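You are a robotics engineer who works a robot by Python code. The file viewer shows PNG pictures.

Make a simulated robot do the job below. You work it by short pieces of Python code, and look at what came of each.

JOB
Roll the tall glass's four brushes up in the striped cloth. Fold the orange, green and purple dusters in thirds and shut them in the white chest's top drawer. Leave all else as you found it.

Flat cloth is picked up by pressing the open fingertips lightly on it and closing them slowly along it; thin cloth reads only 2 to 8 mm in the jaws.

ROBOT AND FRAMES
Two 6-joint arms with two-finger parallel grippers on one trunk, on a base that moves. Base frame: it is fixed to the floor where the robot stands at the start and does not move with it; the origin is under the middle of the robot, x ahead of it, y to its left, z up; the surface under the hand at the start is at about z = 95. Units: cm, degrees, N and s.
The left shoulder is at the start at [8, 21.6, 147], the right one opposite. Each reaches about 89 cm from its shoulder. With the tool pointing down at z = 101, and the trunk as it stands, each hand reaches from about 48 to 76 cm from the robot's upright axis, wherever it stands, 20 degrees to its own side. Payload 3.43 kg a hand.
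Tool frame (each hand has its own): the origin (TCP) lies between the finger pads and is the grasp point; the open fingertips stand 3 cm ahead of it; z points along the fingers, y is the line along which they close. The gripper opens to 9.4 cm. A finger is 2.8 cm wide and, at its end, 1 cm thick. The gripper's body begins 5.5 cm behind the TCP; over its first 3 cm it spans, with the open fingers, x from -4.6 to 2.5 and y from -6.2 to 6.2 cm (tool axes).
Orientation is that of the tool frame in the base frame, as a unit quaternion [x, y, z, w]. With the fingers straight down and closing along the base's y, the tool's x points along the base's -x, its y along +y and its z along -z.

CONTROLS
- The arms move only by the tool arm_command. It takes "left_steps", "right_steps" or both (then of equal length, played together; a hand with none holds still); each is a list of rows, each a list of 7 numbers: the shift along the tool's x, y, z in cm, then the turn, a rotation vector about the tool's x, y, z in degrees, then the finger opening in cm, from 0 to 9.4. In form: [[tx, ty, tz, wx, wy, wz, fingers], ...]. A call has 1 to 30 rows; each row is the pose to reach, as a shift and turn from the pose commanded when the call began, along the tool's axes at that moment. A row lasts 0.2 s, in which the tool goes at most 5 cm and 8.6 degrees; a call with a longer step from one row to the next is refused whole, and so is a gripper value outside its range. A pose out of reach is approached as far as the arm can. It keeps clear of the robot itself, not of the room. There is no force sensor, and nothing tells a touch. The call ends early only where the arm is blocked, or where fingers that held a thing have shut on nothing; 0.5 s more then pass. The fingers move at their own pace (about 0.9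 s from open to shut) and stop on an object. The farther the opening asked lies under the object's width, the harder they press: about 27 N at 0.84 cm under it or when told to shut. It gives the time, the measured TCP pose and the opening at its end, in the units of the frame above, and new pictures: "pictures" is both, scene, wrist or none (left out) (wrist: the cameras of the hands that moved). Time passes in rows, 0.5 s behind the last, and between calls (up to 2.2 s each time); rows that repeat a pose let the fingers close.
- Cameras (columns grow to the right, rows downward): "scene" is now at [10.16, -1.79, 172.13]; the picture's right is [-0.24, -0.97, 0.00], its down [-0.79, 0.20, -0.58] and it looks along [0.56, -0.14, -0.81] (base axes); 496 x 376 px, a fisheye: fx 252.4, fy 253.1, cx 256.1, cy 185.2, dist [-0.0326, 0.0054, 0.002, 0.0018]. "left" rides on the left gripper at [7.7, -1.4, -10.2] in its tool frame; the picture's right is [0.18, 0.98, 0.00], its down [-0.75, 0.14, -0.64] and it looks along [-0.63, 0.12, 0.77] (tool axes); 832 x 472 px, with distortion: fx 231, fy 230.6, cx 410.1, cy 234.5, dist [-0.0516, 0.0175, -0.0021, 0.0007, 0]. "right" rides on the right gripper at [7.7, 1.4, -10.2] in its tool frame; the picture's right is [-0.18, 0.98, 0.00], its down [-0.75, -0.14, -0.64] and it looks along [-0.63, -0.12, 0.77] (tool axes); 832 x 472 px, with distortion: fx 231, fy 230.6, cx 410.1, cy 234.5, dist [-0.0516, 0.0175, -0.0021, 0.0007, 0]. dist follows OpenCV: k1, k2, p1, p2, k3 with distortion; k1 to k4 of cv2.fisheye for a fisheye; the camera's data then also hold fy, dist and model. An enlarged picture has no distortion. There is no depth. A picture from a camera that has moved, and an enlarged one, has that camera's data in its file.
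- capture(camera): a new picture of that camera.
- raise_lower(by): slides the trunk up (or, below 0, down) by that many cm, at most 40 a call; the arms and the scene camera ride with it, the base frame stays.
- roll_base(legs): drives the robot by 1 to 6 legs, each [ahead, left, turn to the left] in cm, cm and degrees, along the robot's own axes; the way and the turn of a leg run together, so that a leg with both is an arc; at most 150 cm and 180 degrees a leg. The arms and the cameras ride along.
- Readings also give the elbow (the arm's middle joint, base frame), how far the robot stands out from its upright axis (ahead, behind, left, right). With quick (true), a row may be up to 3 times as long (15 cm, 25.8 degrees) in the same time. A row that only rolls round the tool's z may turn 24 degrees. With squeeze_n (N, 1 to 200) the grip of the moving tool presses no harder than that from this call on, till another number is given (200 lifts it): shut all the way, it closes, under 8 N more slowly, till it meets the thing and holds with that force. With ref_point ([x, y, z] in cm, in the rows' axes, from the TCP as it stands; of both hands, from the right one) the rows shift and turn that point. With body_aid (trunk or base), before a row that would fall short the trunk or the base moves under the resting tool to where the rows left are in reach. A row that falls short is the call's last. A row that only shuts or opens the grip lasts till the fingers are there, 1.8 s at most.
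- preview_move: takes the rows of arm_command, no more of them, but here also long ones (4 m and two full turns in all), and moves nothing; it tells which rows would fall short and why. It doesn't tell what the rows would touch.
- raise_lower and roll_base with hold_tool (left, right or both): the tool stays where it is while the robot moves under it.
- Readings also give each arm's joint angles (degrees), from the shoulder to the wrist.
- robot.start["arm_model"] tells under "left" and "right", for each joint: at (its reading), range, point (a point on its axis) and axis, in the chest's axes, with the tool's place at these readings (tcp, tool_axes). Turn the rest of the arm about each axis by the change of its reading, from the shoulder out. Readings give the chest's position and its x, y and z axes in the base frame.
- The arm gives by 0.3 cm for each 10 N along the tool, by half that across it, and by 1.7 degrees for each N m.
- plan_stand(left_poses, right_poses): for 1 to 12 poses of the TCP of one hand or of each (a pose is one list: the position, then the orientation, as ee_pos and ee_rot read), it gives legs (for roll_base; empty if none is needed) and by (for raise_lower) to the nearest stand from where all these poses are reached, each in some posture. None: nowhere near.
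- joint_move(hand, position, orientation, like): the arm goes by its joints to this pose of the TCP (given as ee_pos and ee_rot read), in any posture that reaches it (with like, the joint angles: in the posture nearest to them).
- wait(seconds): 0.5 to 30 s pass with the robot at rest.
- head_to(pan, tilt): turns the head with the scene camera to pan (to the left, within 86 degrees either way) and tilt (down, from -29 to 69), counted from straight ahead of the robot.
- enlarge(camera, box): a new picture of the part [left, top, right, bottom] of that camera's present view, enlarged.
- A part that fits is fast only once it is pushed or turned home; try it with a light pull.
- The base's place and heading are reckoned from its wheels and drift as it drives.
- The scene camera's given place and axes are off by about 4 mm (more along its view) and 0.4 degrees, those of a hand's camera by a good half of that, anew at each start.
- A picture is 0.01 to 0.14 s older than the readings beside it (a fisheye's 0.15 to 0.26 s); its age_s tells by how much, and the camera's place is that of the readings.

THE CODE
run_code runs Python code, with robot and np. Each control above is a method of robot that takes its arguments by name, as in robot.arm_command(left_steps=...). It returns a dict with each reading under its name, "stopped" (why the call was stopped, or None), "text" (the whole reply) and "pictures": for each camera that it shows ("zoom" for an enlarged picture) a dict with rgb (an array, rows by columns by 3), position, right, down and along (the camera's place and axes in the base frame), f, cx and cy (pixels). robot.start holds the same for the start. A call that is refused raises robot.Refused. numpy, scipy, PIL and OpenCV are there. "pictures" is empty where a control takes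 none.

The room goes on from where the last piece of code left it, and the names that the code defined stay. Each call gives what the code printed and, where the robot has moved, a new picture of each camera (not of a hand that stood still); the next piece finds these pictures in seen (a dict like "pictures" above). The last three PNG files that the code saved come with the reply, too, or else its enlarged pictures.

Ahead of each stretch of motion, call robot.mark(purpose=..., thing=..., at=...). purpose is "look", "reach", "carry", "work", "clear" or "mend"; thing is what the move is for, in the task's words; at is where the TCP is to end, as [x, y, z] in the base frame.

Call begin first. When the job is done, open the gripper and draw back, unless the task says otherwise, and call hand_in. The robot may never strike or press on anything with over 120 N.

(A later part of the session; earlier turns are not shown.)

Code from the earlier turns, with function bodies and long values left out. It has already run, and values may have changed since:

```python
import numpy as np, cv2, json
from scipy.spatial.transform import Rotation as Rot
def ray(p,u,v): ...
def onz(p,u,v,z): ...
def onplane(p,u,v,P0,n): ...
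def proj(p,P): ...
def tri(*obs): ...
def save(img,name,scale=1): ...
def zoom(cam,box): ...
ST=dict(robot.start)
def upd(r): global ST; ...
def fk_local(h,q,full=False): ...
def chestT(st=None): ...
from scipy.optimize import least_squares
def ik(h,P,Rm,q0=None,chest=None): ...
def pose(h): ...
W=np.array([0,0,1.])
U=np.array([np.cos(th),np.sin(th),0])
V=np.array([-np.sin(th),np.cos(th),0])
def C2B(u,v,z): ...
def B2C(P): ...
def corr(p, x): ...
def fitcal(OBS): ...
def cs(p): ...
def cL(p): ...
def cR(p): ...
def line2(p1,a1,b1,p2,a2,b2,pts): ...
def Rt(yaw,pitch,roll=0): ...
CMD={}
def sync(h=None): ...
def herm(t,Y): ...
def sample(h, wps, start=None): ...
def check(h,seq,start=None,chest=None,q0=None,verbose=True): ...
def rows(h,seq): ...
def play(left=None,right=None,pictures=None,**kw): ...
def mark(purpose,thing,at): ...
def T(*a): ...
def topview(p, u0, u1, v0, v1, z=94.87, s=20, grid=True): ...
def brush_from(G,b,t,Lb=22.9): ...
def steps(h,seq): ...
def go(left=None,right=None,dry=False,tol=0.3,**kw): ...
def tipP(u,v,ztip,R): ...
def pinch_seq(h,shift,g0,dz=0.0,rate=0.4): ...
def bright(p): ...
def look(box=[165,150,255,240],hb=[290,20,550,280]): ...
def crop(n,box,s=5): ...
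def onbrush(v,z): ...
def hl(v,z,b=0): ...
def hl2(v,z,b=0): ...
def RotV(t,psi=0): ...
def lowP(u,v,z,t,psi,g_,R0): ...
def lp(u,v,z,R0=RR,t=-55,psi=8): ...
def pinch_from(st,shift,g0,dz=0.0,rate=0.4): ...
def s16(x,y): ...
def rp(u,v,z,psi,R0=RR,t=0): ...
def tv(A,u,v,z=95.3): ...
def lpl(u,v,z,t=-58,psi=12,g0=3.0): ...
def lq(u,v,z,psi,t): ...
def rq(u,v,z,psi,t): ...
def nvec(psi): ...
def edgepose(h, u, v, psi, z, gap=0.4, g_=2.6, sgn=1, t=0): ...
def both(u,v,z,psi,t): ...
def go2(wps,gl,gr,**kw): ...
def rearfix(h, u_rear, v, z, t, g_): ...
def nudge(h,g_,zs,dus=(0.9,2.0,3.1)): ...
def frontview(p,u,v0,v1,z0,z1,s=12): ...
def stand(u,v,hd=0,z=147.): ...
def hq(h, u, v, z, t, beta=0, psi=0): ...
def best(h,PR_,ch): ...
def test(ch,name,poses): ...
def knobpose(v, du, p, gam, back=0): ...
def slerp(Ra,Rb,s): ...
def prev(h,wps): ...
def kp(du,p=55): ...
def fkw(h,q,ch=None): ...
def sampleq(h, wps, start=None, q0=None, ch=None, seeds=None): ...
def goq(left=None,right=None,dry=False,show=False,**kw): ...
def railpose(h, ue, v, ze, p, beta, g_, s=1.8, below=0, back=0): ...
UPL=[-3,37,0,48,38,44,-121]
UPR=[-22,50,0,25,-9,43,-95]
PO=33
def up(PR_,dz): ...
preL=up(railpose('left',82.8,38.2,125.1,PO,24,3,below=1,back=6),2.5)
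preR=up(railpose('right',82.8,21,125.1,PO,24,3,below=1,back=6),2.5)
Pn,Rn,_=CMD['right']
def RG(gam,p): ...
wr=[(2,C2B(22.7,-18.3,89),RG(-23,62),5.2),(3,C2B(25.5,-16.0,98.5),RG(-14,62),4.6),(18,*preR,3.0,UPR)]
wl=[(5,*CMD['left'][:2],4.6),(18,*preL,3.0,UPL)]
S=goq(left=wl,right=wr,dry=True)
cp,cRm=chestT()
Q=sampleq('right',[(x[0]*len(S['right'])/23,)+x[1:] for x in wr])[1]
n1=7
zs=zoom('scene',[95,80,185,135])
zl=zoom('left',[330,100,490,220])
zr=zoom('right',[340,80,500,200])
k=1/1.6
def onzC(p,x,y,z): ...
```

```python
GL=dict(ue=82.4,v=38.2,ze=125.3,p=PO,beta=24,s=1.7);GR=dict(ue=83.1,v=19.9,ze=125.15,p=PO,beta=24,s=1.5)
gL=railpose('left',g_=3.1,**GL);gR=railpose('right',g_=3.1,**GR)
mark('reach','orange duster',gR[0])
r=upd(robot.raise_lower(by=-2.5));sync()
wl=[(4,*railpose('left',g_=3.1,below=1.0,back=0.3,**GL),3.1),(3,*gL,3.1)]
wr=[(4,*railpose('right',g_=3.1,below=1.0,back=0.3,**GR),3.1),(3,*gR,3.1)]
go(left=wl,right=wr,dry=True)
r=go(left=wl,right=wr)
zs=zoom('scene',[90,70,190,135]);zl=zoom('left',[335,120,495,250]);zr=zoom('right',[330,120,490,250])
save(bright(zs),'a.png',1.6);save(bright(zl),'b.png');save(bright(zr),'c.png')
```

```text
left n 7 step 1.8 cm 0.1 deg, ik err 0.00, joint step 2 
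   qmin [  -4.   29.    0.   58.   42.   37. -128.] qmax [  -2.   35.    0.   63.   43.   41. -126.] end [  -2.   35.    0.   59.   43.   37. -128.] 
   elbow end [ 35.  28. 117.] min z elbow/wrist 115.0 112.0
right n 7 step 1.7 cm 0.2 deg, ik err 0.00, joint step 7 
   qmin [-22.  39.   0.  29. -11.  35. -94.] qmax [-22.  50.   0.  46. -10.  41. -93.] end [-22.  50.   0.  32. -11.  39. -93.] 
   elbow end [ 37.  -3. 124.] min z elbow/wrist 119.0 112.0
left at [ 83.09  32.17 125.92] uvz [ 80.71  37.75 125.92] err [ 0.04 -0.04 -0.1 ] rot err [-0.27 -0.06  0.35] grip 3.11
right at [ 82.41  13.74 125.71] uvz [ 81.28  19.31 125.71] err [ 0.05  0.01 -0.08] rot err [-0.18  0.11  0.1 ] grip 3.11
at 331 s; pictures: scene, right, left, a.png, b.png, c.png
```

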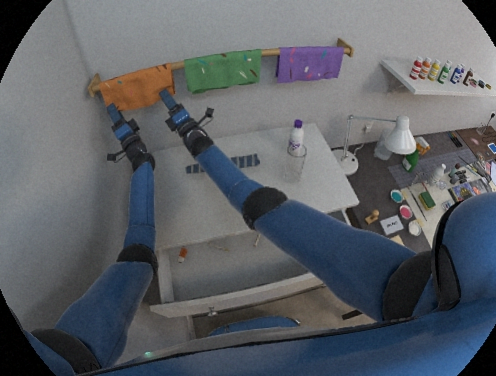

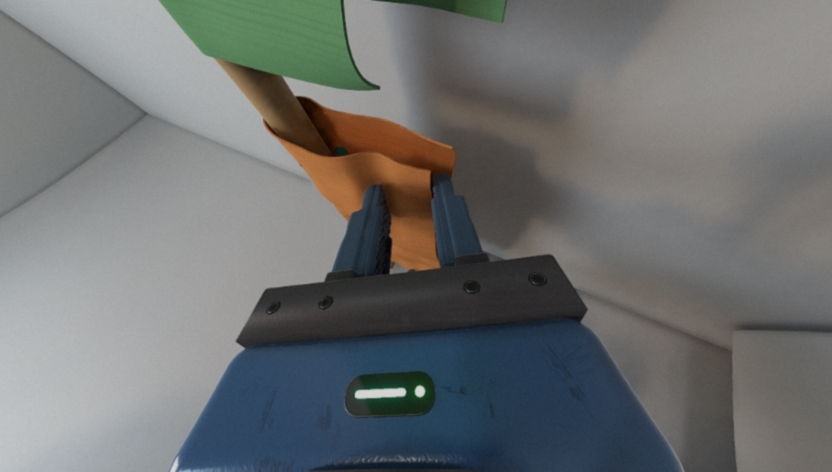

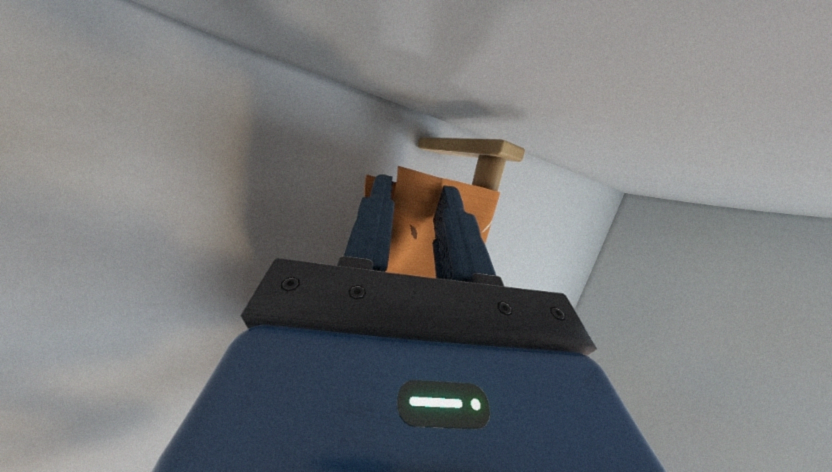

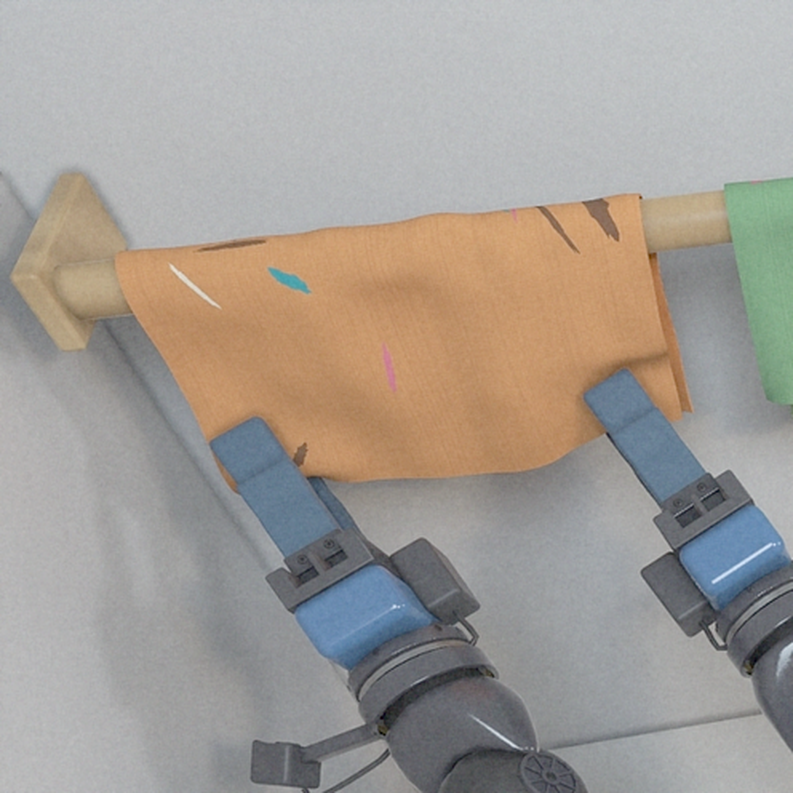

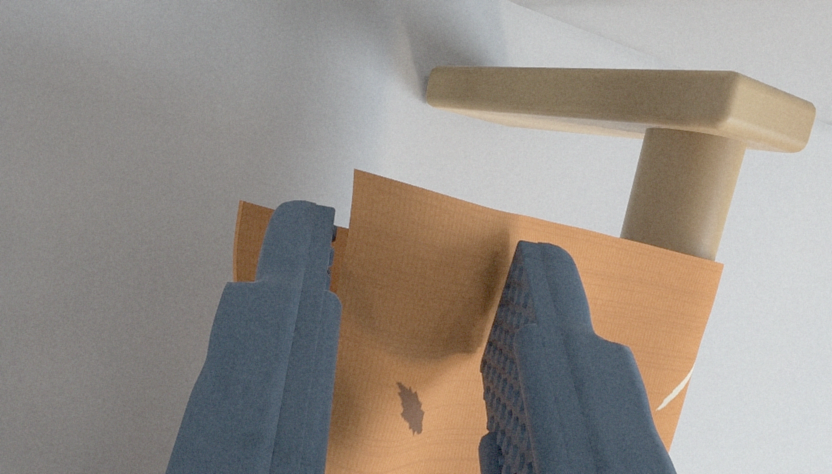

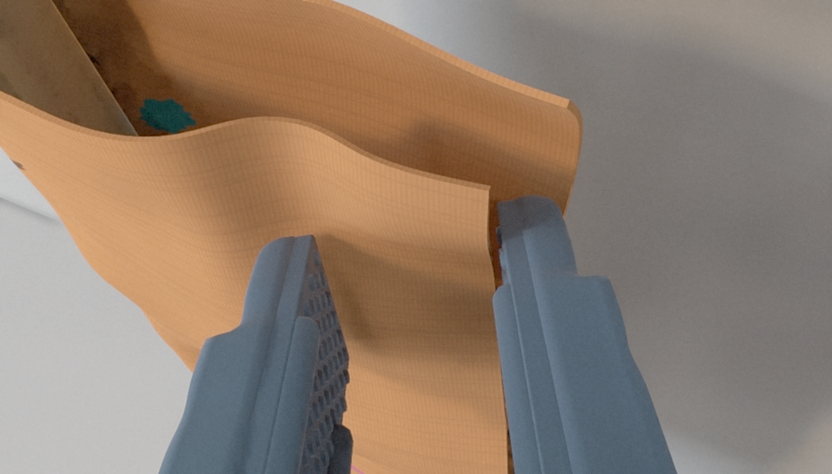

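```python
def tl(h,X):
    P,R=pose(h);return (R.T@(C2B(*X)-P)).round(2)
X,e=T((cs(zs),680*k,415*k),(cR(zr),489,187));print('right corner',X,e,tl('right',X))
X,e=T((cs(zs),300*k,455*k),(cL(zl),411,408));print('mark',X,e,tl('left',X))
X,e=T((cs(zs),237*k,490*k),(cL(zl),355,170));print('left corner',X,e,tl('left',X))
for h,pts,sg in (('left',((237,490),(310,479),(350,481)),-1),('right',((680,415),(600,436),(560,458)),1)):
    P,R=pose(h);n_=R[:,1]*(1 if R[2,1]>0 else -1)
    for x,y in pts:
        o,d=ray(cs(zs),x*k,y*k);Q0=P-n_*1.25;X=o+d*((Q0-o)@n_)/(d@n_);print(h,B2C(X).round(1),tl(h,B2C(X)))
```

```text
right corner [ 84.26  18.07 125.88] [0.09, 0.09] [2.23 1.47 1.82]
mark [ 82.21  37.04 127.67] [0.3, 0.3] [-1.53  0.64  1.75]
left corner [ 82.62  41.06 125.96] [0.36, 0.36] [ 2.4  -1.01  2.81]
left [ 82.9  41.6 125.9] [ 2.79 -1.25  3.18]
left [ 83.   37.8 125.9] [-0.67 -1.25  1.75]
left [ 82.6  35.8 125.7] [-2.34 -1.25  0.58]
right [ 84.1  18.  126.1] [2.29 1.25 1.76]
right [ 83.6  22.5 125.7] [-2.07  1.25  3.15]
right [ 82.8  24.9 125.2] [-4.6   1.25  3.3 ]
at 331 s; pictures: none, as the robot has not moved
```

```python
GL.update(s=2.0);GR.update(s=1.9)
G_=5.0
wl=[(3,*railpose('left',g_=G_,below=0.9,back=0.2,**GL),G_),(2,*railpose('left',g_=G_,below=0.9,back=0.0,**GL),G_),(2,*railpose('left',g_=G_,below=0.1,**GL),G_)]
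wr=[(3,*railpose('right',g_=G_,below=0.9,back=0.2,**GR),G_),(2,*railpose('right',g_=G_,below=0.9,back=0.0,**GR),G_),(2,*railpose('right',g_=G_,below=0.1,**GR),G_)]
mark('reach','orange duster',wr[-1][1])
r=go(left=wl,right=wr)
zs=zoom('scene',[90,70,190,135]);zl=zoom('left',[335,120,495,250]);zr=zoom('right',[330,120,490,250])
save(bright(zs),'a.png',1.6);save(bright(zl),'b.png');save(bright(zr),'c.png')
```

```text
left at [ 82.92  32.36 126.74] uvz [ 80.53  37.92 126.74] err [ 0.13 -0.   -0.14] rot err [-0.11  0.14  0.32] grip 5.0
right at [ 82.2   13.95 126.69] uvz [ 81.06  19.51 126.69] err [ 0.01  0.03 -0.01] rot err [-0.24  0.14  0.04] grip 5.0
at 333 s; pictures: scene, right, left, a.png, b.png, c.png
```

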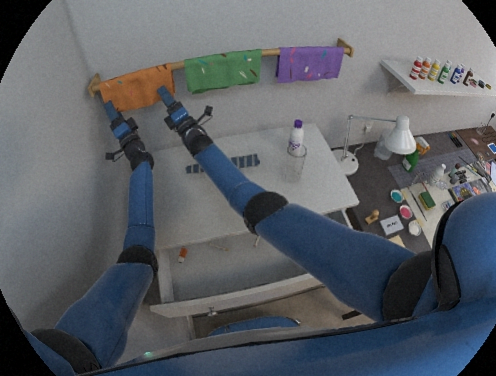

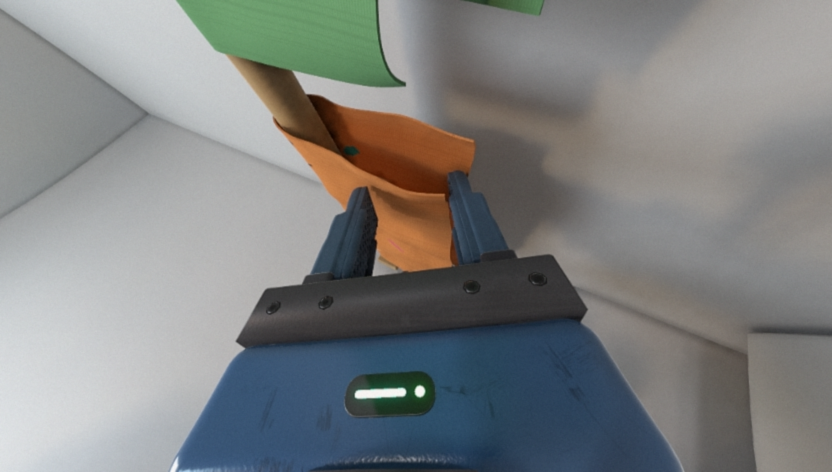

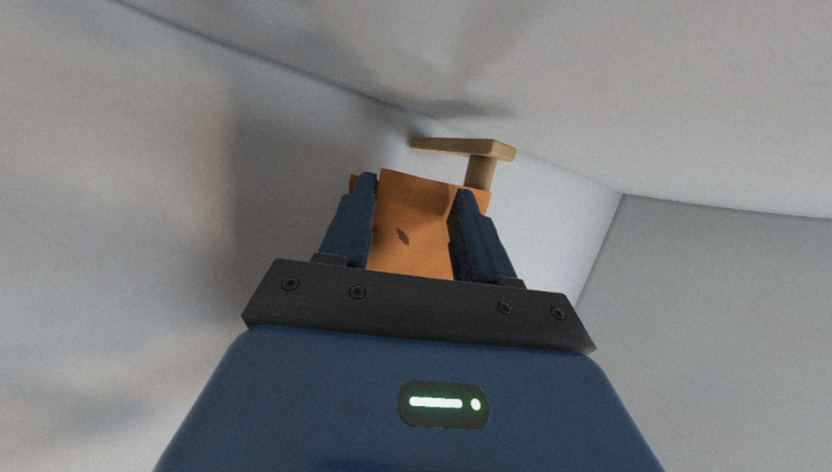

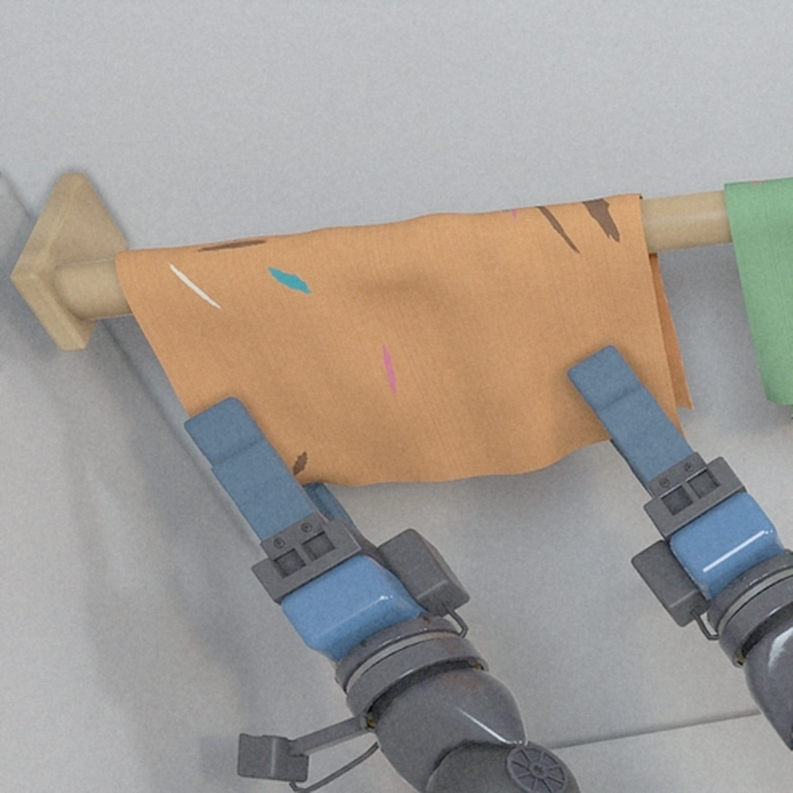

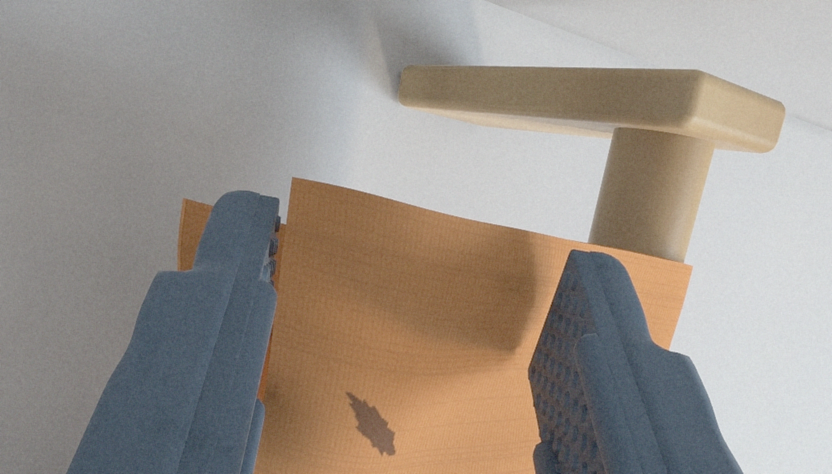

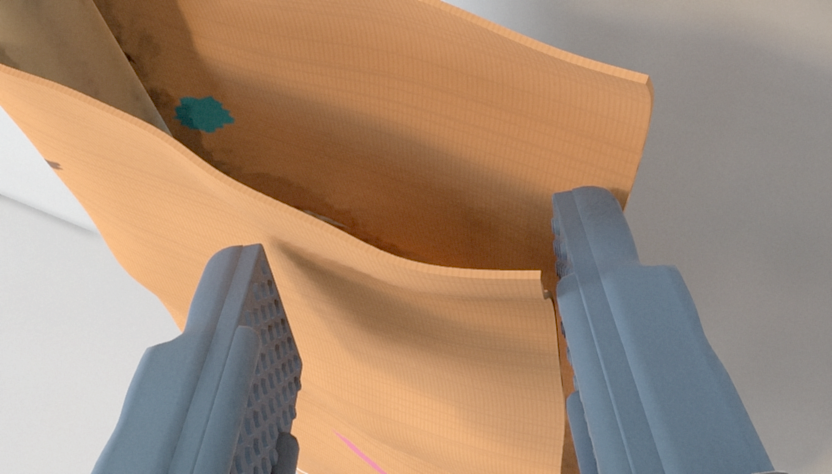

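```python
def railclose(p,g0=5.0):
    a_=np.cos(np.radians(p))*U+np.sin(np.radians(p))*W;n_=-np.sin(np.radians(p))*U+np.cos(np.radians(p))*W
    seq={}
    for h in ('left','right'):
        P,R,_=CMD[h];gs=[4.3,3.6,2.9,2.2,1.5,0.7,0,0,0]
        seq[h]=[(P+(-0.5*n_-0.25*a_)*min(1,(g0-g_)/4.3),R,g_) for g_ in gs]
    return play(**seq)
mark('reach','orange duster',CMD['right'][0])
r=railclose(PO)
zs=zoom('scene',[90,70,190,135]);zl=zoom('left',[335,120,495,250]);zr=zoom('right',[330,120,490,250])
save(bright(zs),'a.png',1.6);save(bright(zl),'b.png');save(bright(zr),'c.png')
```

```text
left at [ 82.93  32.33 126.19] uvz [ 80.54  37.9  126.19] err [ 0.07 -0.03 -0.14] rot err [-0.25  0.13  0.4 ] grip 0.59
right at [ 82.32  13.88 126.08] uvz [ 81.19  19.45 126.08] err [ 0.07 -0.04 -0.07] rot err [-0.4  -0.26  0.02] grip 0.81
at 337 s; pictures: scene, right, left, a.png, b.png, c.png
```

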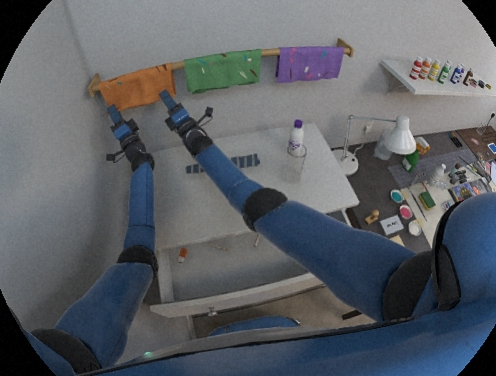

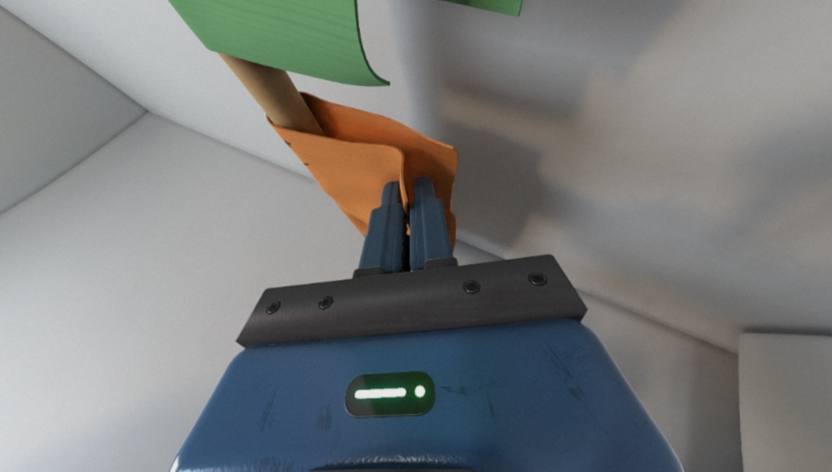

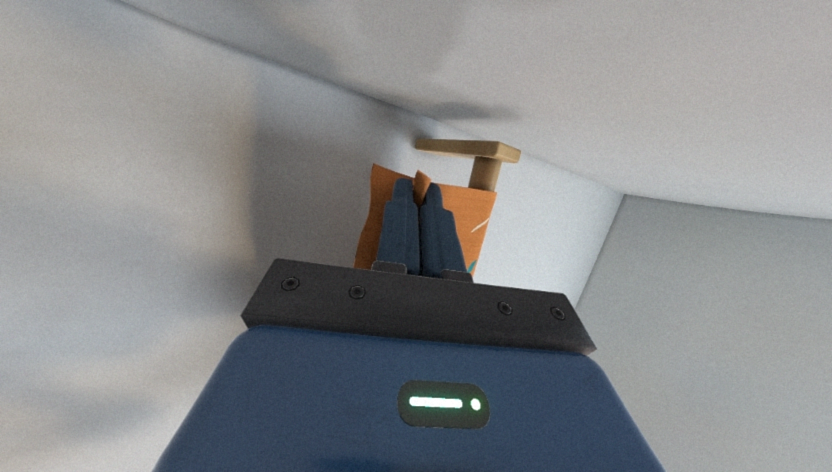

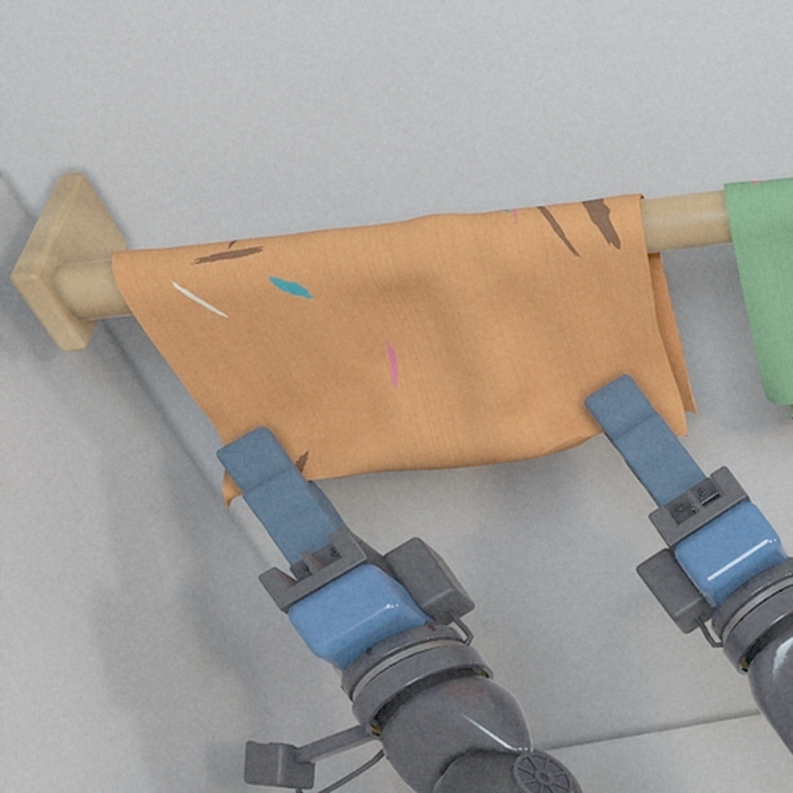

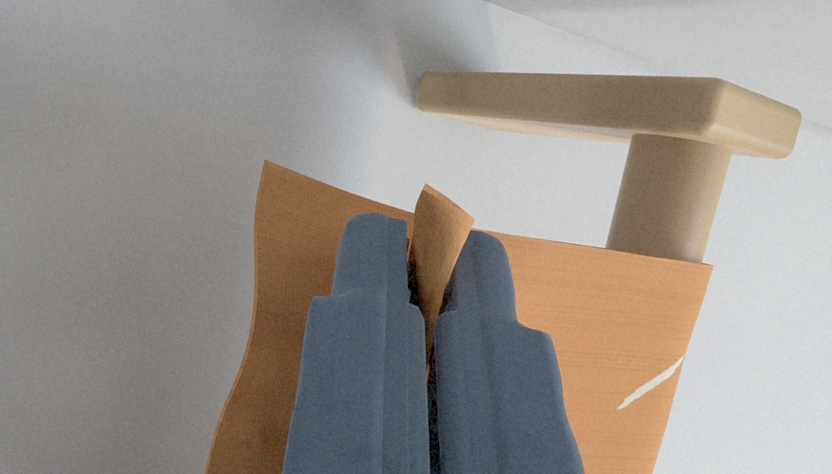

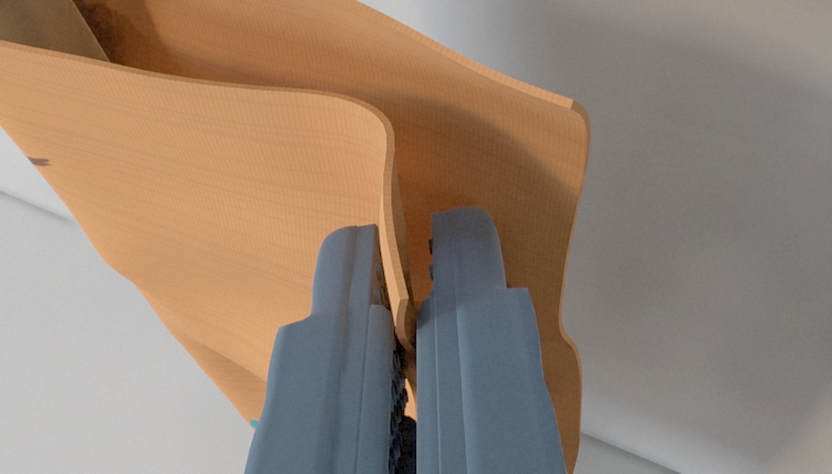

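```python
def tipof(h): P,R,_=CMD[h];return B2C(P+3*R[:,2])
tL,tR=tipof('left'),tipof('right');print(tL,tR)
DNL=[-10,-10,0,130,-15,-45,-75];DNR=[-25,-5,0,125,-5,-40,-80]
wl=[(4,*hq('left',79.3,tL[1]-0.1,128.6,-123,24),0),(5,*hq('left',68.5,tL[1]-1.8,129,-122,22),0),(4,*hq('left',59.5,tL[1]-6,128,-112,12),0),(7,*hq('left',52,26.6,122.5,-80,10),0,DNL)]
wr=[(4,*hq('right',79.6,tR[1]-0.1,128.6,-123,24),0),(5,*hq('right',68.6,tR[1]-1.8,129,-122,25),0),(4,*hq('right',59.5,tR[1]-6,128,-112,24),0),(7,*hq('right',52,26.6-(tL[1]-tR[1]),122.5,-80,20),0,DNR)]
S=goq(left=wl,right=wr,dry=True,show=True)
```

```text
[ 82.78  39.09 127.83] [ 83.39  20.75 127.63]
  waypoint 2 left ik err 1.49 [  -5.   -7.    0.  121.   80.   15. -172.]
  waypoint 2 left ik err 1.49 [  -5.   -7.    0.  121.   80.   15. -172.]
  waypoint 2 left ik err 1.49 [  -5.   -7.    0.  121.   80.   15. -172.]
  waypoint 2 left ik err 1.49 [  -5.   -7.    0.  121.   80.   15. -172.]
  waypoint 2 left ik err 1.49 [  -5.   -7.    0.  121.   80.   15. -172.]
  waypoint 2 left ik err 1.49 [  -5.   -7.    0.  121.   80.   15. -172.]
  waypoint 2 left ik err 1.49 [  -5.   -7.    0.  121.   80.   15. -172.]
left rows 26 qmin [ -23.  -17.    0.   61.  -38.  -59. -172.] qmax [  3.  34.   0. 145.  80.  36. -64.]
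   tip [ 83.  39. 128.] cam [ 66.  43. 117.] wr [ 64.  30. 116.] el [ 32.  31. 117.] [  -2.   34.   61.   44.   36. -129.]
   tip [ 82.  39. 128.] cam [ 66.  43. 118.] wr [ 64.  30. 116.] el [ 32.  31. 116.] [  -2.   33.   63.   45.   36. -130.]
   tip [ 81.  39. 128.] cam [ 65.  43. 118.] wr [ 63.  30. 116.] el [ 31.  31. 116.] [  -2.   32.   66.   47.   35. -132.]
   tip [ 80.  39. 128.] cam [ 64.  43. 118.] wr [ 62.  30. 117.] el [ 30.  31. 115.] [  -2.   30.   70.   48.   34. -134.]
   tip [ 79.  39. 129.] cam [ 63.  43. 118.] wr [ 61.  30. 117.] el [ 29.  31. 114.] [  -2.   28.   73.   50.   33. -136.]
   tip [ 78.  39. 129.] cam [ 62.  43. 118.] wr [ 60.  30. 117.] el [ 28.  31. 114.] [  -2.   26.   76.   52.   32. -138.]
   tip [ 77.  39. 129.] cam [ 61.  43. 118.] wr [ 59.  30. 117.] el [ 27.  31. 113.] [  -2.   24.   80.   54.   31. -141.]
   tip [ 75.  39. 129.] cam [ 59.  43. 118.] wr [ 57.  29. 117.] el [ 26.  31. 112.] [  -2.   21.   84.   56.   30. -143.]
   tip [ 74.  38. 129.] cam [ 57.  43. 118.] wr [ 55.  29. 117.] el [ 24.  31. 111.] [  -3.   18.   89.   58.   30. -146.]
   tip [ 72.  38. 129.] cam [ 55.  43. 119.] wr [ 53.  29. 117.] el [ 22.  31. 111.] [  -3.   15.   94.   61.   29. -150.]
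   tip [ 70.  38. 129.] cam [ 54.  42. 119.] wr [ 51.  29. 117.] el [ 20.  31. 110.] [  -3.   12.   98.   63.   28. -153.]
   tip [ 68.  37. 129.] cam [ 52.  42. 119.] wr [ 49.  29. 117.] el [ 18.  31. 109.] [  -4.    9.  102.   66.   26. -156.]
   tip [ 66.  37. 129.] cam [ 50.  42. 119.] wr [ 47.  29. 118.] el [ 16.  31. 109.] [  -4.    6.  107.   69.   25. -160.]
   tip [ 64.  36. 129.] cam [ 48.  42. 119.] wr [ 45.  29. 118.] el [ 14.  31. 108.] [  -5.    2.  111.   73.   23. -164.]
   tip [ 62.  35. 129.] cam [ 46.  42. 120.] wr [ 42.  29. 118.] el [ 12.  31. 108.] [  -5.   -1.  115.   77.   20. -168.]
   tip [ 61.  34. 128.] cam [ 45.  42. 120.] wr [ 40.  29. 118.] el [ 10.  31. 108.] [  -5.   -4.  119.   79.   18. -171.]
   tip [ 59.  33. 128.] cam [ 43.  42. 120.] wr [ 39.  29. 118.] el [  8.  32. 108.] [  -5.   -7.  121.   80.   14. -172.]
   tip [ 58.  32. 128.] cam [ 43.  42. 120.] wr [ 37.  30. 117.] el [  7.  32. 108.] [  -3.  -10.  123.   75.    9. -168.]
   tip [ 57.  31. 127.] cam [ 42.  43. 121.] wr [ 36.  31. 118.] el [  5.  31. 108.] [  -0.  -12.  126.   64.    1. -157.]
   tip [ 56.  30. 126.] cam [ 41.  43. 122.] wr [ 34.  32. 119.] el [  3.  31. 109.] [   2.  -15.  130.   48.  -10. -143.]
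   tip [ 55.  29. 125.] cam [ 40.  43. 124.] wr [ 32.  33. 121.] el [  2.  31. 109.] [   3.  -16.  135.   30.  -21. -126.]
   tip [ 54.  29. 124.] cam [ 39.  42. 126.] wr [ 31.  31. 123.] el [  2.  32. 109.] [  -1.  -17.  141.   11.  -32. -108.]
   tip [ 53.  28. 124.] cam [ 38.  40. 126.] wr [ 30.  29. 125.] el [  3.  32. 109.] [ -8. -16. 144.  -8. -42. -91.]
   tip [ 53.  27. 123.] cam [ 36.  38. 126.] wr [ 29.  26. 126.] el [  4.  33. 109.] [-15. -15. 145. -23. -51. -77.]
   tip [ 52.  27. 123.] cam [ 35.  36. 126.] wr [ 29.  24. 127.] el [  5.  33. 108.] [-21. -13. 145. -34. -57. -67.]
   tip [ 52.  27. 122.] cam [ 35.  35. 126.] wr [ 29.  23. 127.] el [  5.  33. 108.] [-23. -13. 144. -38. -59. -64.]
right rows 26 qmin [-29.  -9.   0.  36. -19. -51. -93.] qmax [-22.  48.   0. 140.  -9.  36. -80.]
   tip [ 83.  21. 128.] cam [ 75.   4. 122.] wr [ 65.  11. 116.] el [ 36.  -1. 123.] [-22.  48.  36. -11.  36. -93.]
   tip [ 83.  21. 128.] cam [ 75.   4. 123.] wr [ 65.  11. 116.] el [ 36.  -1. 122.] [-22.  46.  40. -11.  35. -93.]
   tip [ 82.  21. 128.] cam [ 74.   4. 123.] wr [ 64.  11. 116.] el [ 35.  -1. 121.] [-22.  44.  45. -11.  32. -92.]
   tip [ 81.  21. 128.] cam [ 73.   4. 123.] wr [ 63.  11. 117.] el [ 34.  -1. 120.] [-23.  41.  50. -12.  29. -92.]
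   tip [ 80.  21. 129.] cam [ 72.   3. 123.] wr [ 62.  11. 117.] el [ 33.  -2. 119.] [-23.  39.  55. -12.  27. -92.]
   tip [ 79.  21. 129.] cam [ 71.   3. 123.] wr [ 61.  11. 117.] el [ 31.  -2. 118.] [-23.  36.  60. -13.  24. -91.]
   tip [ 77.  20. 129.] cam [ 69.   3. 124.] wr [ 59.  10. 117.] el [ 30.  -2. 116.] [-24.  33.  65. -14.  22. -90.]
   tip [ 76.  20. 129.] cam [ 68.   3. 124.] wr [ 58.  10. 117.] el [ 29.  -3. 115.] [-24.  30.  70. -15.  20. -88.]
   tip [ 74.  20. 129.] cam [ 66.   3. 124.] wr [ 56.  10. 117.] el [ 27.  -3. 114.] [-24.  27.  76. -16.  18. -87.]
   tip [ 72.  20. 129.] cam [ 64.   2. 124.] wr [ 54.   9. 117.] el [ 25.  -4. 113.] [-25.  24.  81. -18.  15. -86.]
   tip [ 70.  19. 129.] cam [ 62.   2. 124.] wr [ 52.   9. 118.] el [ 24.  -5. 112.] [-26.  21.  86. -18.  13. -85.]
   tip [ 68.  19. 129.] cam [ 60.   1. 124.] wr [ 50.   9. 118.] el [ 22.  -5. 111.] [-26.  18.  91. -19.  10. -85.]
   tip [ 66.  18. 129.] cam [ 58.   1. 124.] wr [ 48.   8. 118.] el [ 20.  -6. 110.] [-27.  14.  96. -17.   7. -86.]
   tip [ 64.  17. 129.] cam [ 56.   0. 124.] wr [ 46.   7. 119.] el [ 18.  -7. 110.] [-27.  11. 102. -15.   3. -87.]
   tip [ 62.  16. 129.] cam [ 54.  -1. 124.] wr [ 43.   6. 119.] el [ 16.  -8. 109.] [-28.   8. 107. -13.  -1. -89.]
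   tip [ 61.  15. 128.] cam [ 52.  -2. 124.] wr [ 41.   6. 119.] el [ 15.  -9. 109.] [-28.   4. 112. -11.  -4. -90.]
   tip [ 59.  15. 128.] cam [ 50.  -3. 124.] wr [ 40.   5. 120.] el [ 13.  -9. 108.] [-28.   2. 116. -10.  -8. -90.]
   tip [ 58.  14. 128.] cam [ 49.  -3. 125.] wr [ 38.   4. 121.] el [ 12. -10. 108.] [-28.  -0. 120. -10. -13. -90.]
   tip [ 57.  13. 127.] cam [ 48.  -4. 125.] wr [ 36.   3. 122.] el [ 11. -11. 108.] [-29.  -3. 124. -10. -19. -89.]
   tip [ 56.  12. 126.] cam [ 46.  -5. 125.] wr [ 35.   2. 123.] el [ 10. -11. 108.] [-29.  -5. 128.  -9. -25. -87.]
   tip [ 55.  11. 125.] cam [ 45.  -6. 125.] wr [ 33.   2. 124.] el [  9. -12. 108.] [-29.  -6. 132.  -9. -31. -86.]
   tip [ 54.  10. 124.] cam [ 44.  -7. 125.] wr [ 32.   1. 124.] el [  8. -12. 108.] [-29.  -7. 135.  -9. -37. -84.]
   tip [ 53.   9. 124.] cam [ 43.  -7. 125.] wr [ 31.   0. 125.] el [  8. -12. 108.] [-29.  -8. 137.  -9. -43. -82.]
   tip [ 53.   9. 123.] cam [ 42.  -8. 124.] wr [ 31.   0. 126.] el [  7. -13. 108.] [-28.  -9. 139.  -9. -47. -81.]
   tip [ 52.   8. 123.] cam [ 42.  -8. 124.] wr [ 31.  -0. 126.] el [  7. -13. 108.] [-28.  -9. 140.  -9. -50. -80.]
   tip [ 52.   8. 122.] cam [ 41.  -8. 124.] wr [ 30.  -0. 126.] el [  7. -13. 108.] [-28.  -9. 140.  -9. -51. -80.]
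at 337 s; pictures: none, as the robot has not moved
```

```python
def j5pose(h,u,v,z,t,J5,seed,psi=0,ch=None):
    ydir=hq(h,0,0,0,t,0,psi)[1][:,1];T_=C2B(u,v,z);idx=[0,1,3,5,6];q=np.array(seed,float);q[4]=J5
    def f(x):
        q2=q.copy();q2[idx]=x;p,r=fkw(h,q2,ch);return np.r_[p+3*r[:,2]-T_,20*(r[:,1]-ydir)]
    s=least_squares(f,q[idx]);q[idx]=s.x;p,r=fkw(h,q,ch)
    if np.linalg.norm(s.fun)>0.1: print('j5pose err',h,np.linalg.norm(s.fun))
    return p,r,q
def chain(h,lst,g_=0,seed=None,psi=0):
    q=np.array(ST[h+'_joint angles'] if seed is None else seed,float);out=[]
    for n,u,v,z,t,J5 in lst:
        p,r,q=j5pose(h,u,v,z,t,J5,q,psi);out.append((n,p,r,g_,q.copy()))
        print(h,(u,round(v,1),z,t),'beta %.0f'%np.degrees(np.arcsin(r[:,2]@V)),q[[0,1,3,4,5,6]].round())
    return out
SEP=tL[1]-tR[1]
wl=chain('left',[(4,79.3,tL[1]-0.1,128.6,-123,43),(5,68.5,tL[1]-2.2,129,-122,36),(4,59,tL[1]-7.5,127.5,-112,18),(6,51,26.6,122.5,-86,-12)])
wr=chain('right',[(4,79.6,tR[1]-0.1,128.6,-123,-11),(5,68.6,tR[1]-2.2,129,-122,-11),(4,59,tR[1]-7.5,127.5,-112,-8),(6,51,26.6-SEP,122.5,-86,-6)])
S=goq(left=wl,right=wr,dry=True)
print('cam v max',max(B2C(p+r_@[11.5,0,-13])[1] for p,r_,_ in S['left']))
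print(robot.preview_move(left_steps=rows('left',S['left'][:30]),right_steps=rows('right',S['right'][:30]))['text'])
```

```text
left (79.3, np.float64(39.0), 128.6, -123) beta 19 [  -0.   27.   74.   43.   29. -129.]
left (68.5, np.float64(36.9), 129, -122) beta 10 [   2.    8.  102.   36.   14. -124.]
left (59, np.float64(31.6), 127.5, -112) beta -1 [   1.   -9.  125.   18.   -4. -108.]
left (51, 26.6, 122.5, -86) beta -3 [-11. -21. 145. -12. -39. -80.]
right (79.6, np.float64(20.6), 128.6, -123) beta 25 [-23.  38.  56. -11.  26. -93.]
right (68.6, np.float64(18.5), 129, -122) beta 25 [-26.  18.  90. -11.  11. -93.]
right (59, np.float64(13.2), 127.5, -112) beta 24 [-27.   0. 117.  -8.  -7. -92.]
right (51, np.float64(8.3), 122.5, -86) beta 23 [-27. -14. 139.  -6. -40. -84.]
left rows 19 qmin [ -11.  -21.    0.   62.  -12.  -39. -129.] qmax [  2.  34.   0. 145.  44.  36. -80.]
right rows 19 qmin [-27. -14.   0.  37. -11. -40. -93.] qmax [-22.  48.   0. 139.  -6.  36. -84.]
cam v max 45.45520982625863
every row is in reach
at 337 s; pictures: scene
```

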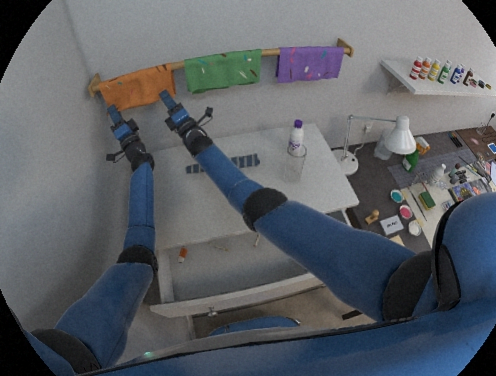

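```python
wl=chain('left',[(4,79.3,tL[1]-0.1,128.6,-123,46),(5,68.5,tL[1]-2.6,129,-122,45),(5,59,tL[1]-8.2,127.5,-112,18),(7,51.5,26.2,122.5,-86,-30)])
wr=chain('right',[(4,79.6,tR[1]-0.1,128.6,-123,-11),(5,68.6,tR[1]-2.4,129,-122,-11),(5,59,tR[1]-7.7,127.5,-112,-8),(7,51.5,26.6-SEP,122.5,-86,-3)])
S=goq(left=wl,right=wr,dry=True)
cm=max(B2C(p+r_@[11.5,0,-13])[1] for p,r_,_ in S['left']);print('cam v max',cm)
assert cm<45
mark('carry','orange duster',wr[-1][1])
r=play(**S)
print(ST['left_joint angles'],ST['right_joint angles'])
zs=zoom('scene',[130,110,300,280]);save(bright(zs),'a.png',1.6)
```

```text
left (79.3, np.float64(39.0), 128.6, -123) beta 20 [  -1.   27.   74.   46.   30. -132.]
left (68.5, np.float64(36.5), 129, -122) beta 12 [   0.    8.  102.   45.   16. -134.]
left (59, np.float64(30.9), 127.5, -112) beta -1 [   0.   -9.  125.   18.   -4. -108.]
left (51.5, 26.2, 122.5, -86) beta 2 [-18. -19. 144. -30. -43. -66.]
right (79.6, np.float64(20.6), 128.6, -123) beta 25 [-23.  38.  56. -11.  26. -93.]
right (68.6, np.float64(18.3), 129, -122) beta 25 [-26.  18.  90. -11.  11. -93.]
right (59, np.float64(13.0), 127.5, -112) beta 24 [-27.   0. 117.  -8.  -7. -92.]
right (51.5, np.float64(8.3), 122.5, -86) beta 24 [-26. -13. 139.  -3. -40. -86.]
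left rows 21 qmin [ -18.  -19.    0.   62.  -30.  -43. -134.] qmax [  1.  34.   0. 144.  46.  36. -66.]
right rows 21 qmin [-27. -13.   0.  37. -11. -40. -93.] qmax [-22.  48.   0. 139.  -3.  36. -86.]
cam v max 44.518495654572575
left at [ 59.85  27.68 126.55] uvz [ 57.83  31.69 126.55] err [9.68 4.95 3.84] rot err [ -2.16 -28.73  -1.79] grip 0.63
right at [ 57.07   8.05 126.38] uvz [ 56.39  11.91 126.38] err [7.94 4.35 3.69] rot err [ -1.87 -26.25   0.05] grip 0.81
[0.3, -6.2, 0.0, 120.7, 38.4, 0.4, -127.8] [-26.9, 0.0, 0.0, 116.8, -7.8, -6.6, -92.2]
at 341 s; pictures: scene, right, left, a.png
```

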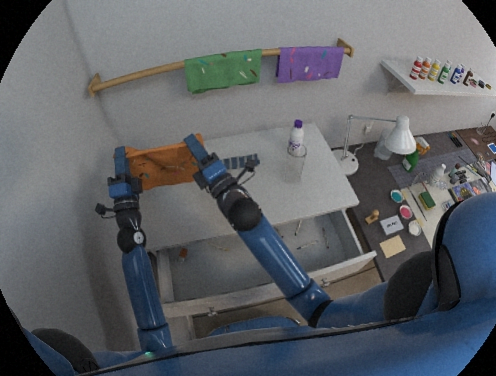

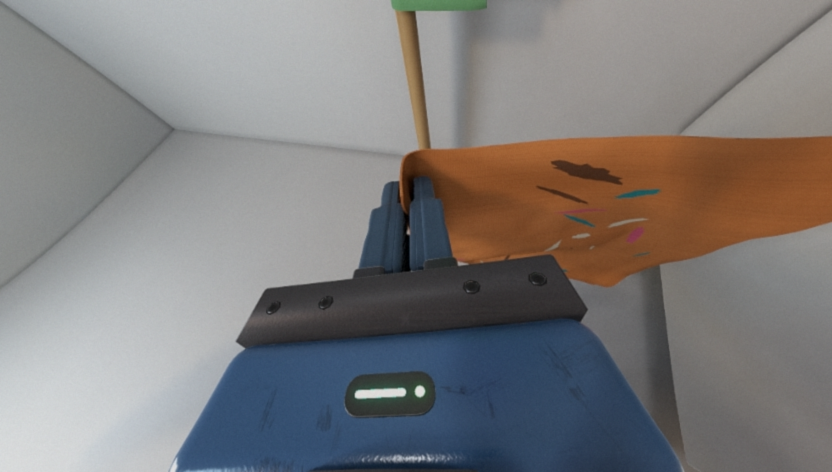

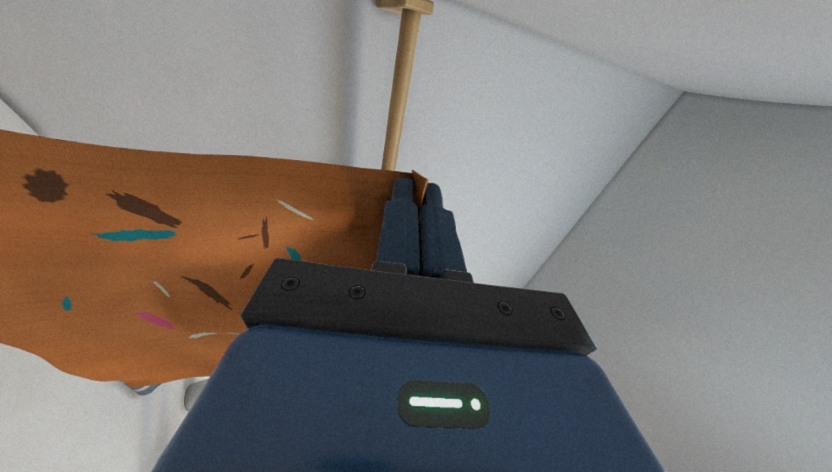

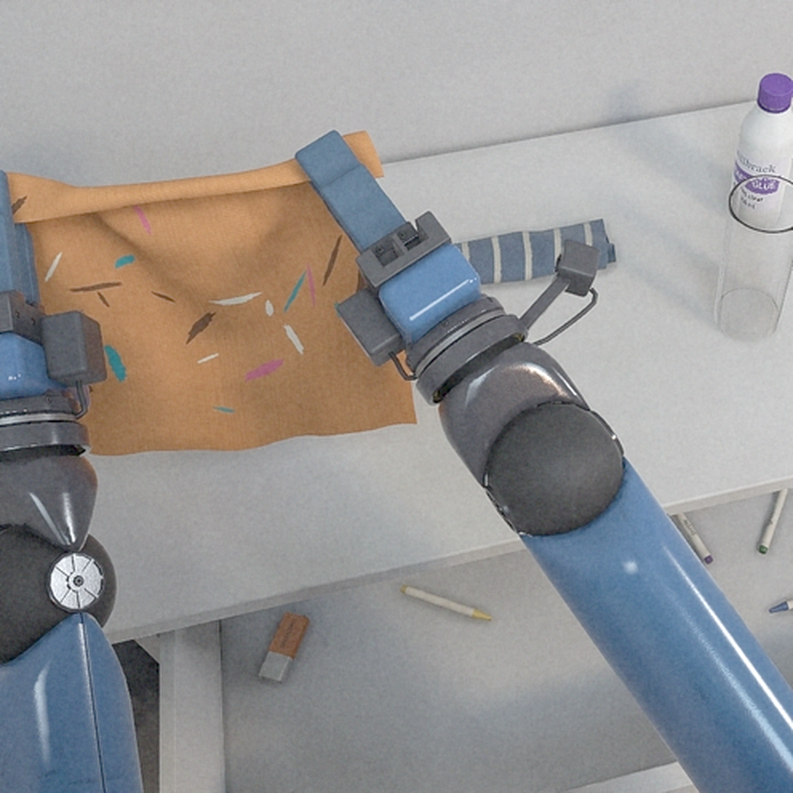

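```python
print(r['text'])
sync()
print(tipof('left'),tipof('right'))
pr=robot.capture(camera='right')['pictures']['right'];pl=robot.capture(camera='left')['pictures']['left']
zs=zoom('scene',[105,115,235,225]);save(bright(zs),'a.png',1.6)
save(frontview(cs(zs),60.3,5,40,98,132,22),'b.png')
```

```text
t: 340.1
left_ee_pos: [59.85, 27.68, 126.55]
left_ee_rot: [0.39, 0.372, 0.574, 0.617]
left_grip_width: 0.63
left_joint angles: [0.3, -6.2, 0.0, 120.7, 38.4, 0.4, -127.8]
left_elbow: [10.9, 30.8, 108.1]
left hand out of reach, approached as far as the arm can: row 14 (row 14: the arm can't take that pose from this posture; short by 1.9 cm and 4.0 degrees)
right_ee_pos: [57.07, 8.05, 126.38]
right_ee_rot: [-0.499, 0.279, -0.514, 0.639]
right_grip_width: 0.81
right_joint angles: [-26.9, 0.0, 0.0, 116.8, -7.8, -6.6, -92.2]
right_elbow: [11.6, -10.8, 108.3]
left joints allow a turn about the tool's z of: [120.0, -360.0]
right joints allow a turn about the tool's z of: [270.0, -80.0]
trunk travel left (down, up): [-77.6, 6.4]
robot x, y, heading: [1.92, 9.74, -3.9]
stands out: [60.0, 38.0, 38.0, 37.0]
chest position: [1.67, 9.76, 144.53]
chest axes: [[0.9976, -0.0691, 0.0002], [0.0691, 0.9976, 0.0003], [-0.0002, -0.0002, 1.0]]
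head pan, tilt: [-14.1, 54.4]
[ 60.55  31.71 127.81] [ 58.92  13.14 127.42]
at 344 s; pictures: a.png, b.png
```

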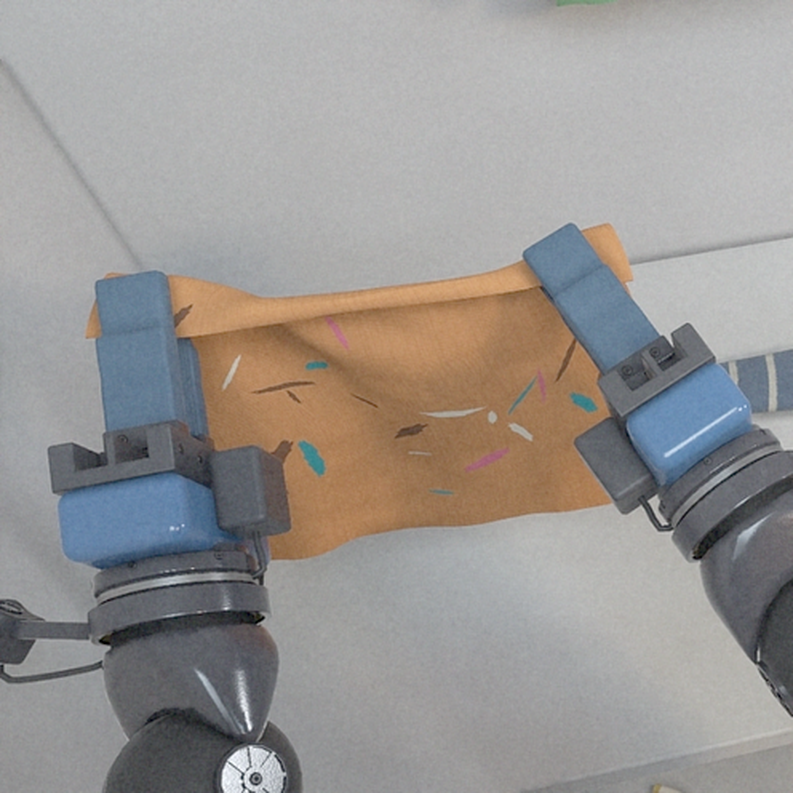

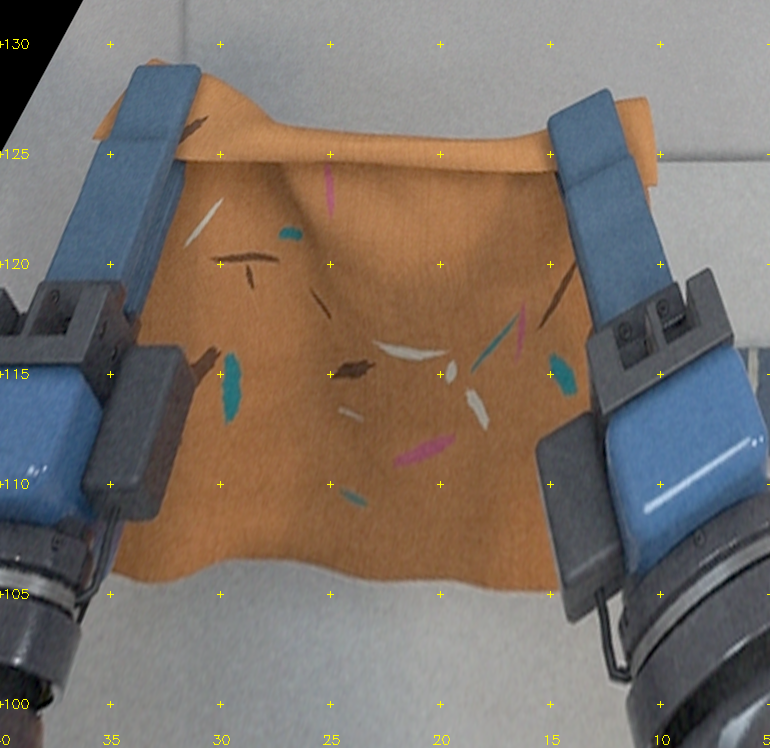

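```python
def play(left=None,right=None,pictures=None,**kw):
    seqs={h:s for h,s in(('left',left),('right',right)) if s}
    n=max(len(s) for s in seqs.values())
    for h in seqs: seqs[h]=list(seqs[h])+[seqs[h][-1]]*(n-len(seqs[h]))
    for i in range(0,n,30):
        a={h+'_steps':rows(h,s[i:i+30]) for h,s in seqs.items()}
        if pictures and i+30>=n:a['pictures']=pictures
        r=upd(robot.arm_command(**a,**kw))
        for h,s in seqs.items():CMD[h]=s[i:i+30][-1]
        if r['stopped'] or 'out of reach' in r['text']:
            print('STOPPED',r['stopped'],r['text'])
            for h in seqs:sync(h)
            return r
    for h in seqs:
        P,R=pose(h);print(h,'tip',B2C(P+3*R[:,2]),'err',P-CMD[h][0],'rot err',np.degrees(Rot.from_matrix(R@CMD[h][1].T).as_rotvec()),'grip',r[h+'_grip_width'],'q',np.round(r[h+'_joint angles'])[[0,1,3,4,5,6]])
    return r
VLf,VRf=26.0,8.0
wl=chain('left',[(3,57.5,30.2,126.6,-104,36),(8,49.5,VLf,119.8,-84,-25)])
wr=chain('right',[(3,57.0,12.1,126.4,-104,-7),(8,49.5,VRf,119.8,-84,-3)])
S=goq(left=wl,right=wr,dry=True,show=False)
print('cam v max',max(B2C(p+r_@[11.5,0,-13])[1] for p,r_,_ in S['left']))
print(sampleq('left',wl)[1].round()[:,[4,5,6]].tolist())
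print(robot.preview_move(left_steps=rows('left',S['left'][:30]),right_steps=rows('right',S['right'][:30]))['text'])
```

```text
left (57.5, 30.2, 126.6, -104) beta -7 [   4.  -11.  131.   36.  -19. -123.]
left (49.5, 26.0, 119.8, -84) beta -1 [-16. -25. 144. -25. -38. -68.]
right (57.0, 12.1, 126.4, -104) beta 24 [-27.  -3. 124.  -7. -18. -90.]
right (49.5, 8.0, 119.8, -84) beta 25 [-27. -18. 139.  -3. -36. -85.]
left rows 11 qmin [ -16.  -25.    0.  123.  -25.  -38. -134.] qmax [  4.  -7.   0. 144.  45.  -4. -68.]
right rows 11 qmin [-27. -18.   0. 118.  -8. -36. -92.] qmax [-27.  -1.   0. 139.  -3.  -9. -85.]
cam v max 43.71244675837771
[[45.0, -4.0, -134.0], [41.0, -13.0, -129.0], [36.0, -19.0, -123.0], [30.0, -23.0, -117.0], [21.0, -26.0, -109.0], [11.0, -30.0, -100.0], [1.0, -32.0, -91.0], [-9.0, -35.0, -82.0], [-17.0, -36.0, -75.0], [-23.0, -38.0, -70.0], [-25.0, -38.0, -68.0]]
every row is in reach
at 344 s; pictures: scene
```

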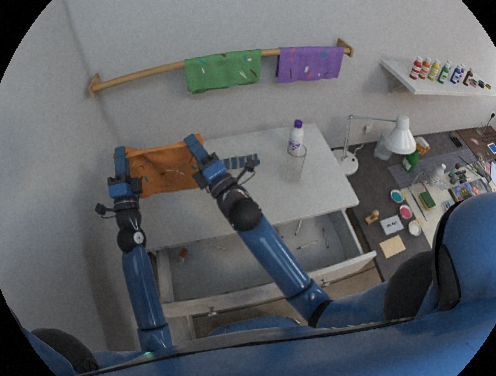

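```python
q=np.array(ST['left_joint angles'],float);P,R,_=CMD['left']
_,R0m=fkw('left',q);q1=q.copy();q1[5]-=7;_,R1m=fkw('left',q1);R1=R1m@R0m.T@R
first=(P+3*R[:,2]-0.9*U-0.35*V-0.2*W-3*R1[:,2],R1,0.0)
sl,_=sampleq('left',[(2,)+wl[0][1:],wl[1]],start=first,q0=q1)
sl=[first]+sl
print(steps('left',sl),len(sl),len(S['right']))
mark('carry','orange duster',wr[-1][1])
r=play(left=sl,right=S['right'])
zs=zoom('scene',[120,150,280,290]);save(bright(zs),'a.png',1.6)
```

```text
(np.float64(1.794204651659222), np.float64(6.999999991413985)) 11 11
left tip [ 49.61  26.11 119.86] err [0.12 0.09 0.06] rot err [ 0.31 -0.17  0.23] grip 0.59 q [-16. -24. 144. -26. -38. -68.]
right tip [ 49.6    7.96 119.81] err [ 0.1  -0.04  0.03] rot err [-0.07  0.26 -0.27] grip 0.78 q [-27. -18. 139.  -3. -37. -84.]
at 347 s; pictures: scene, right, left, a.png
```

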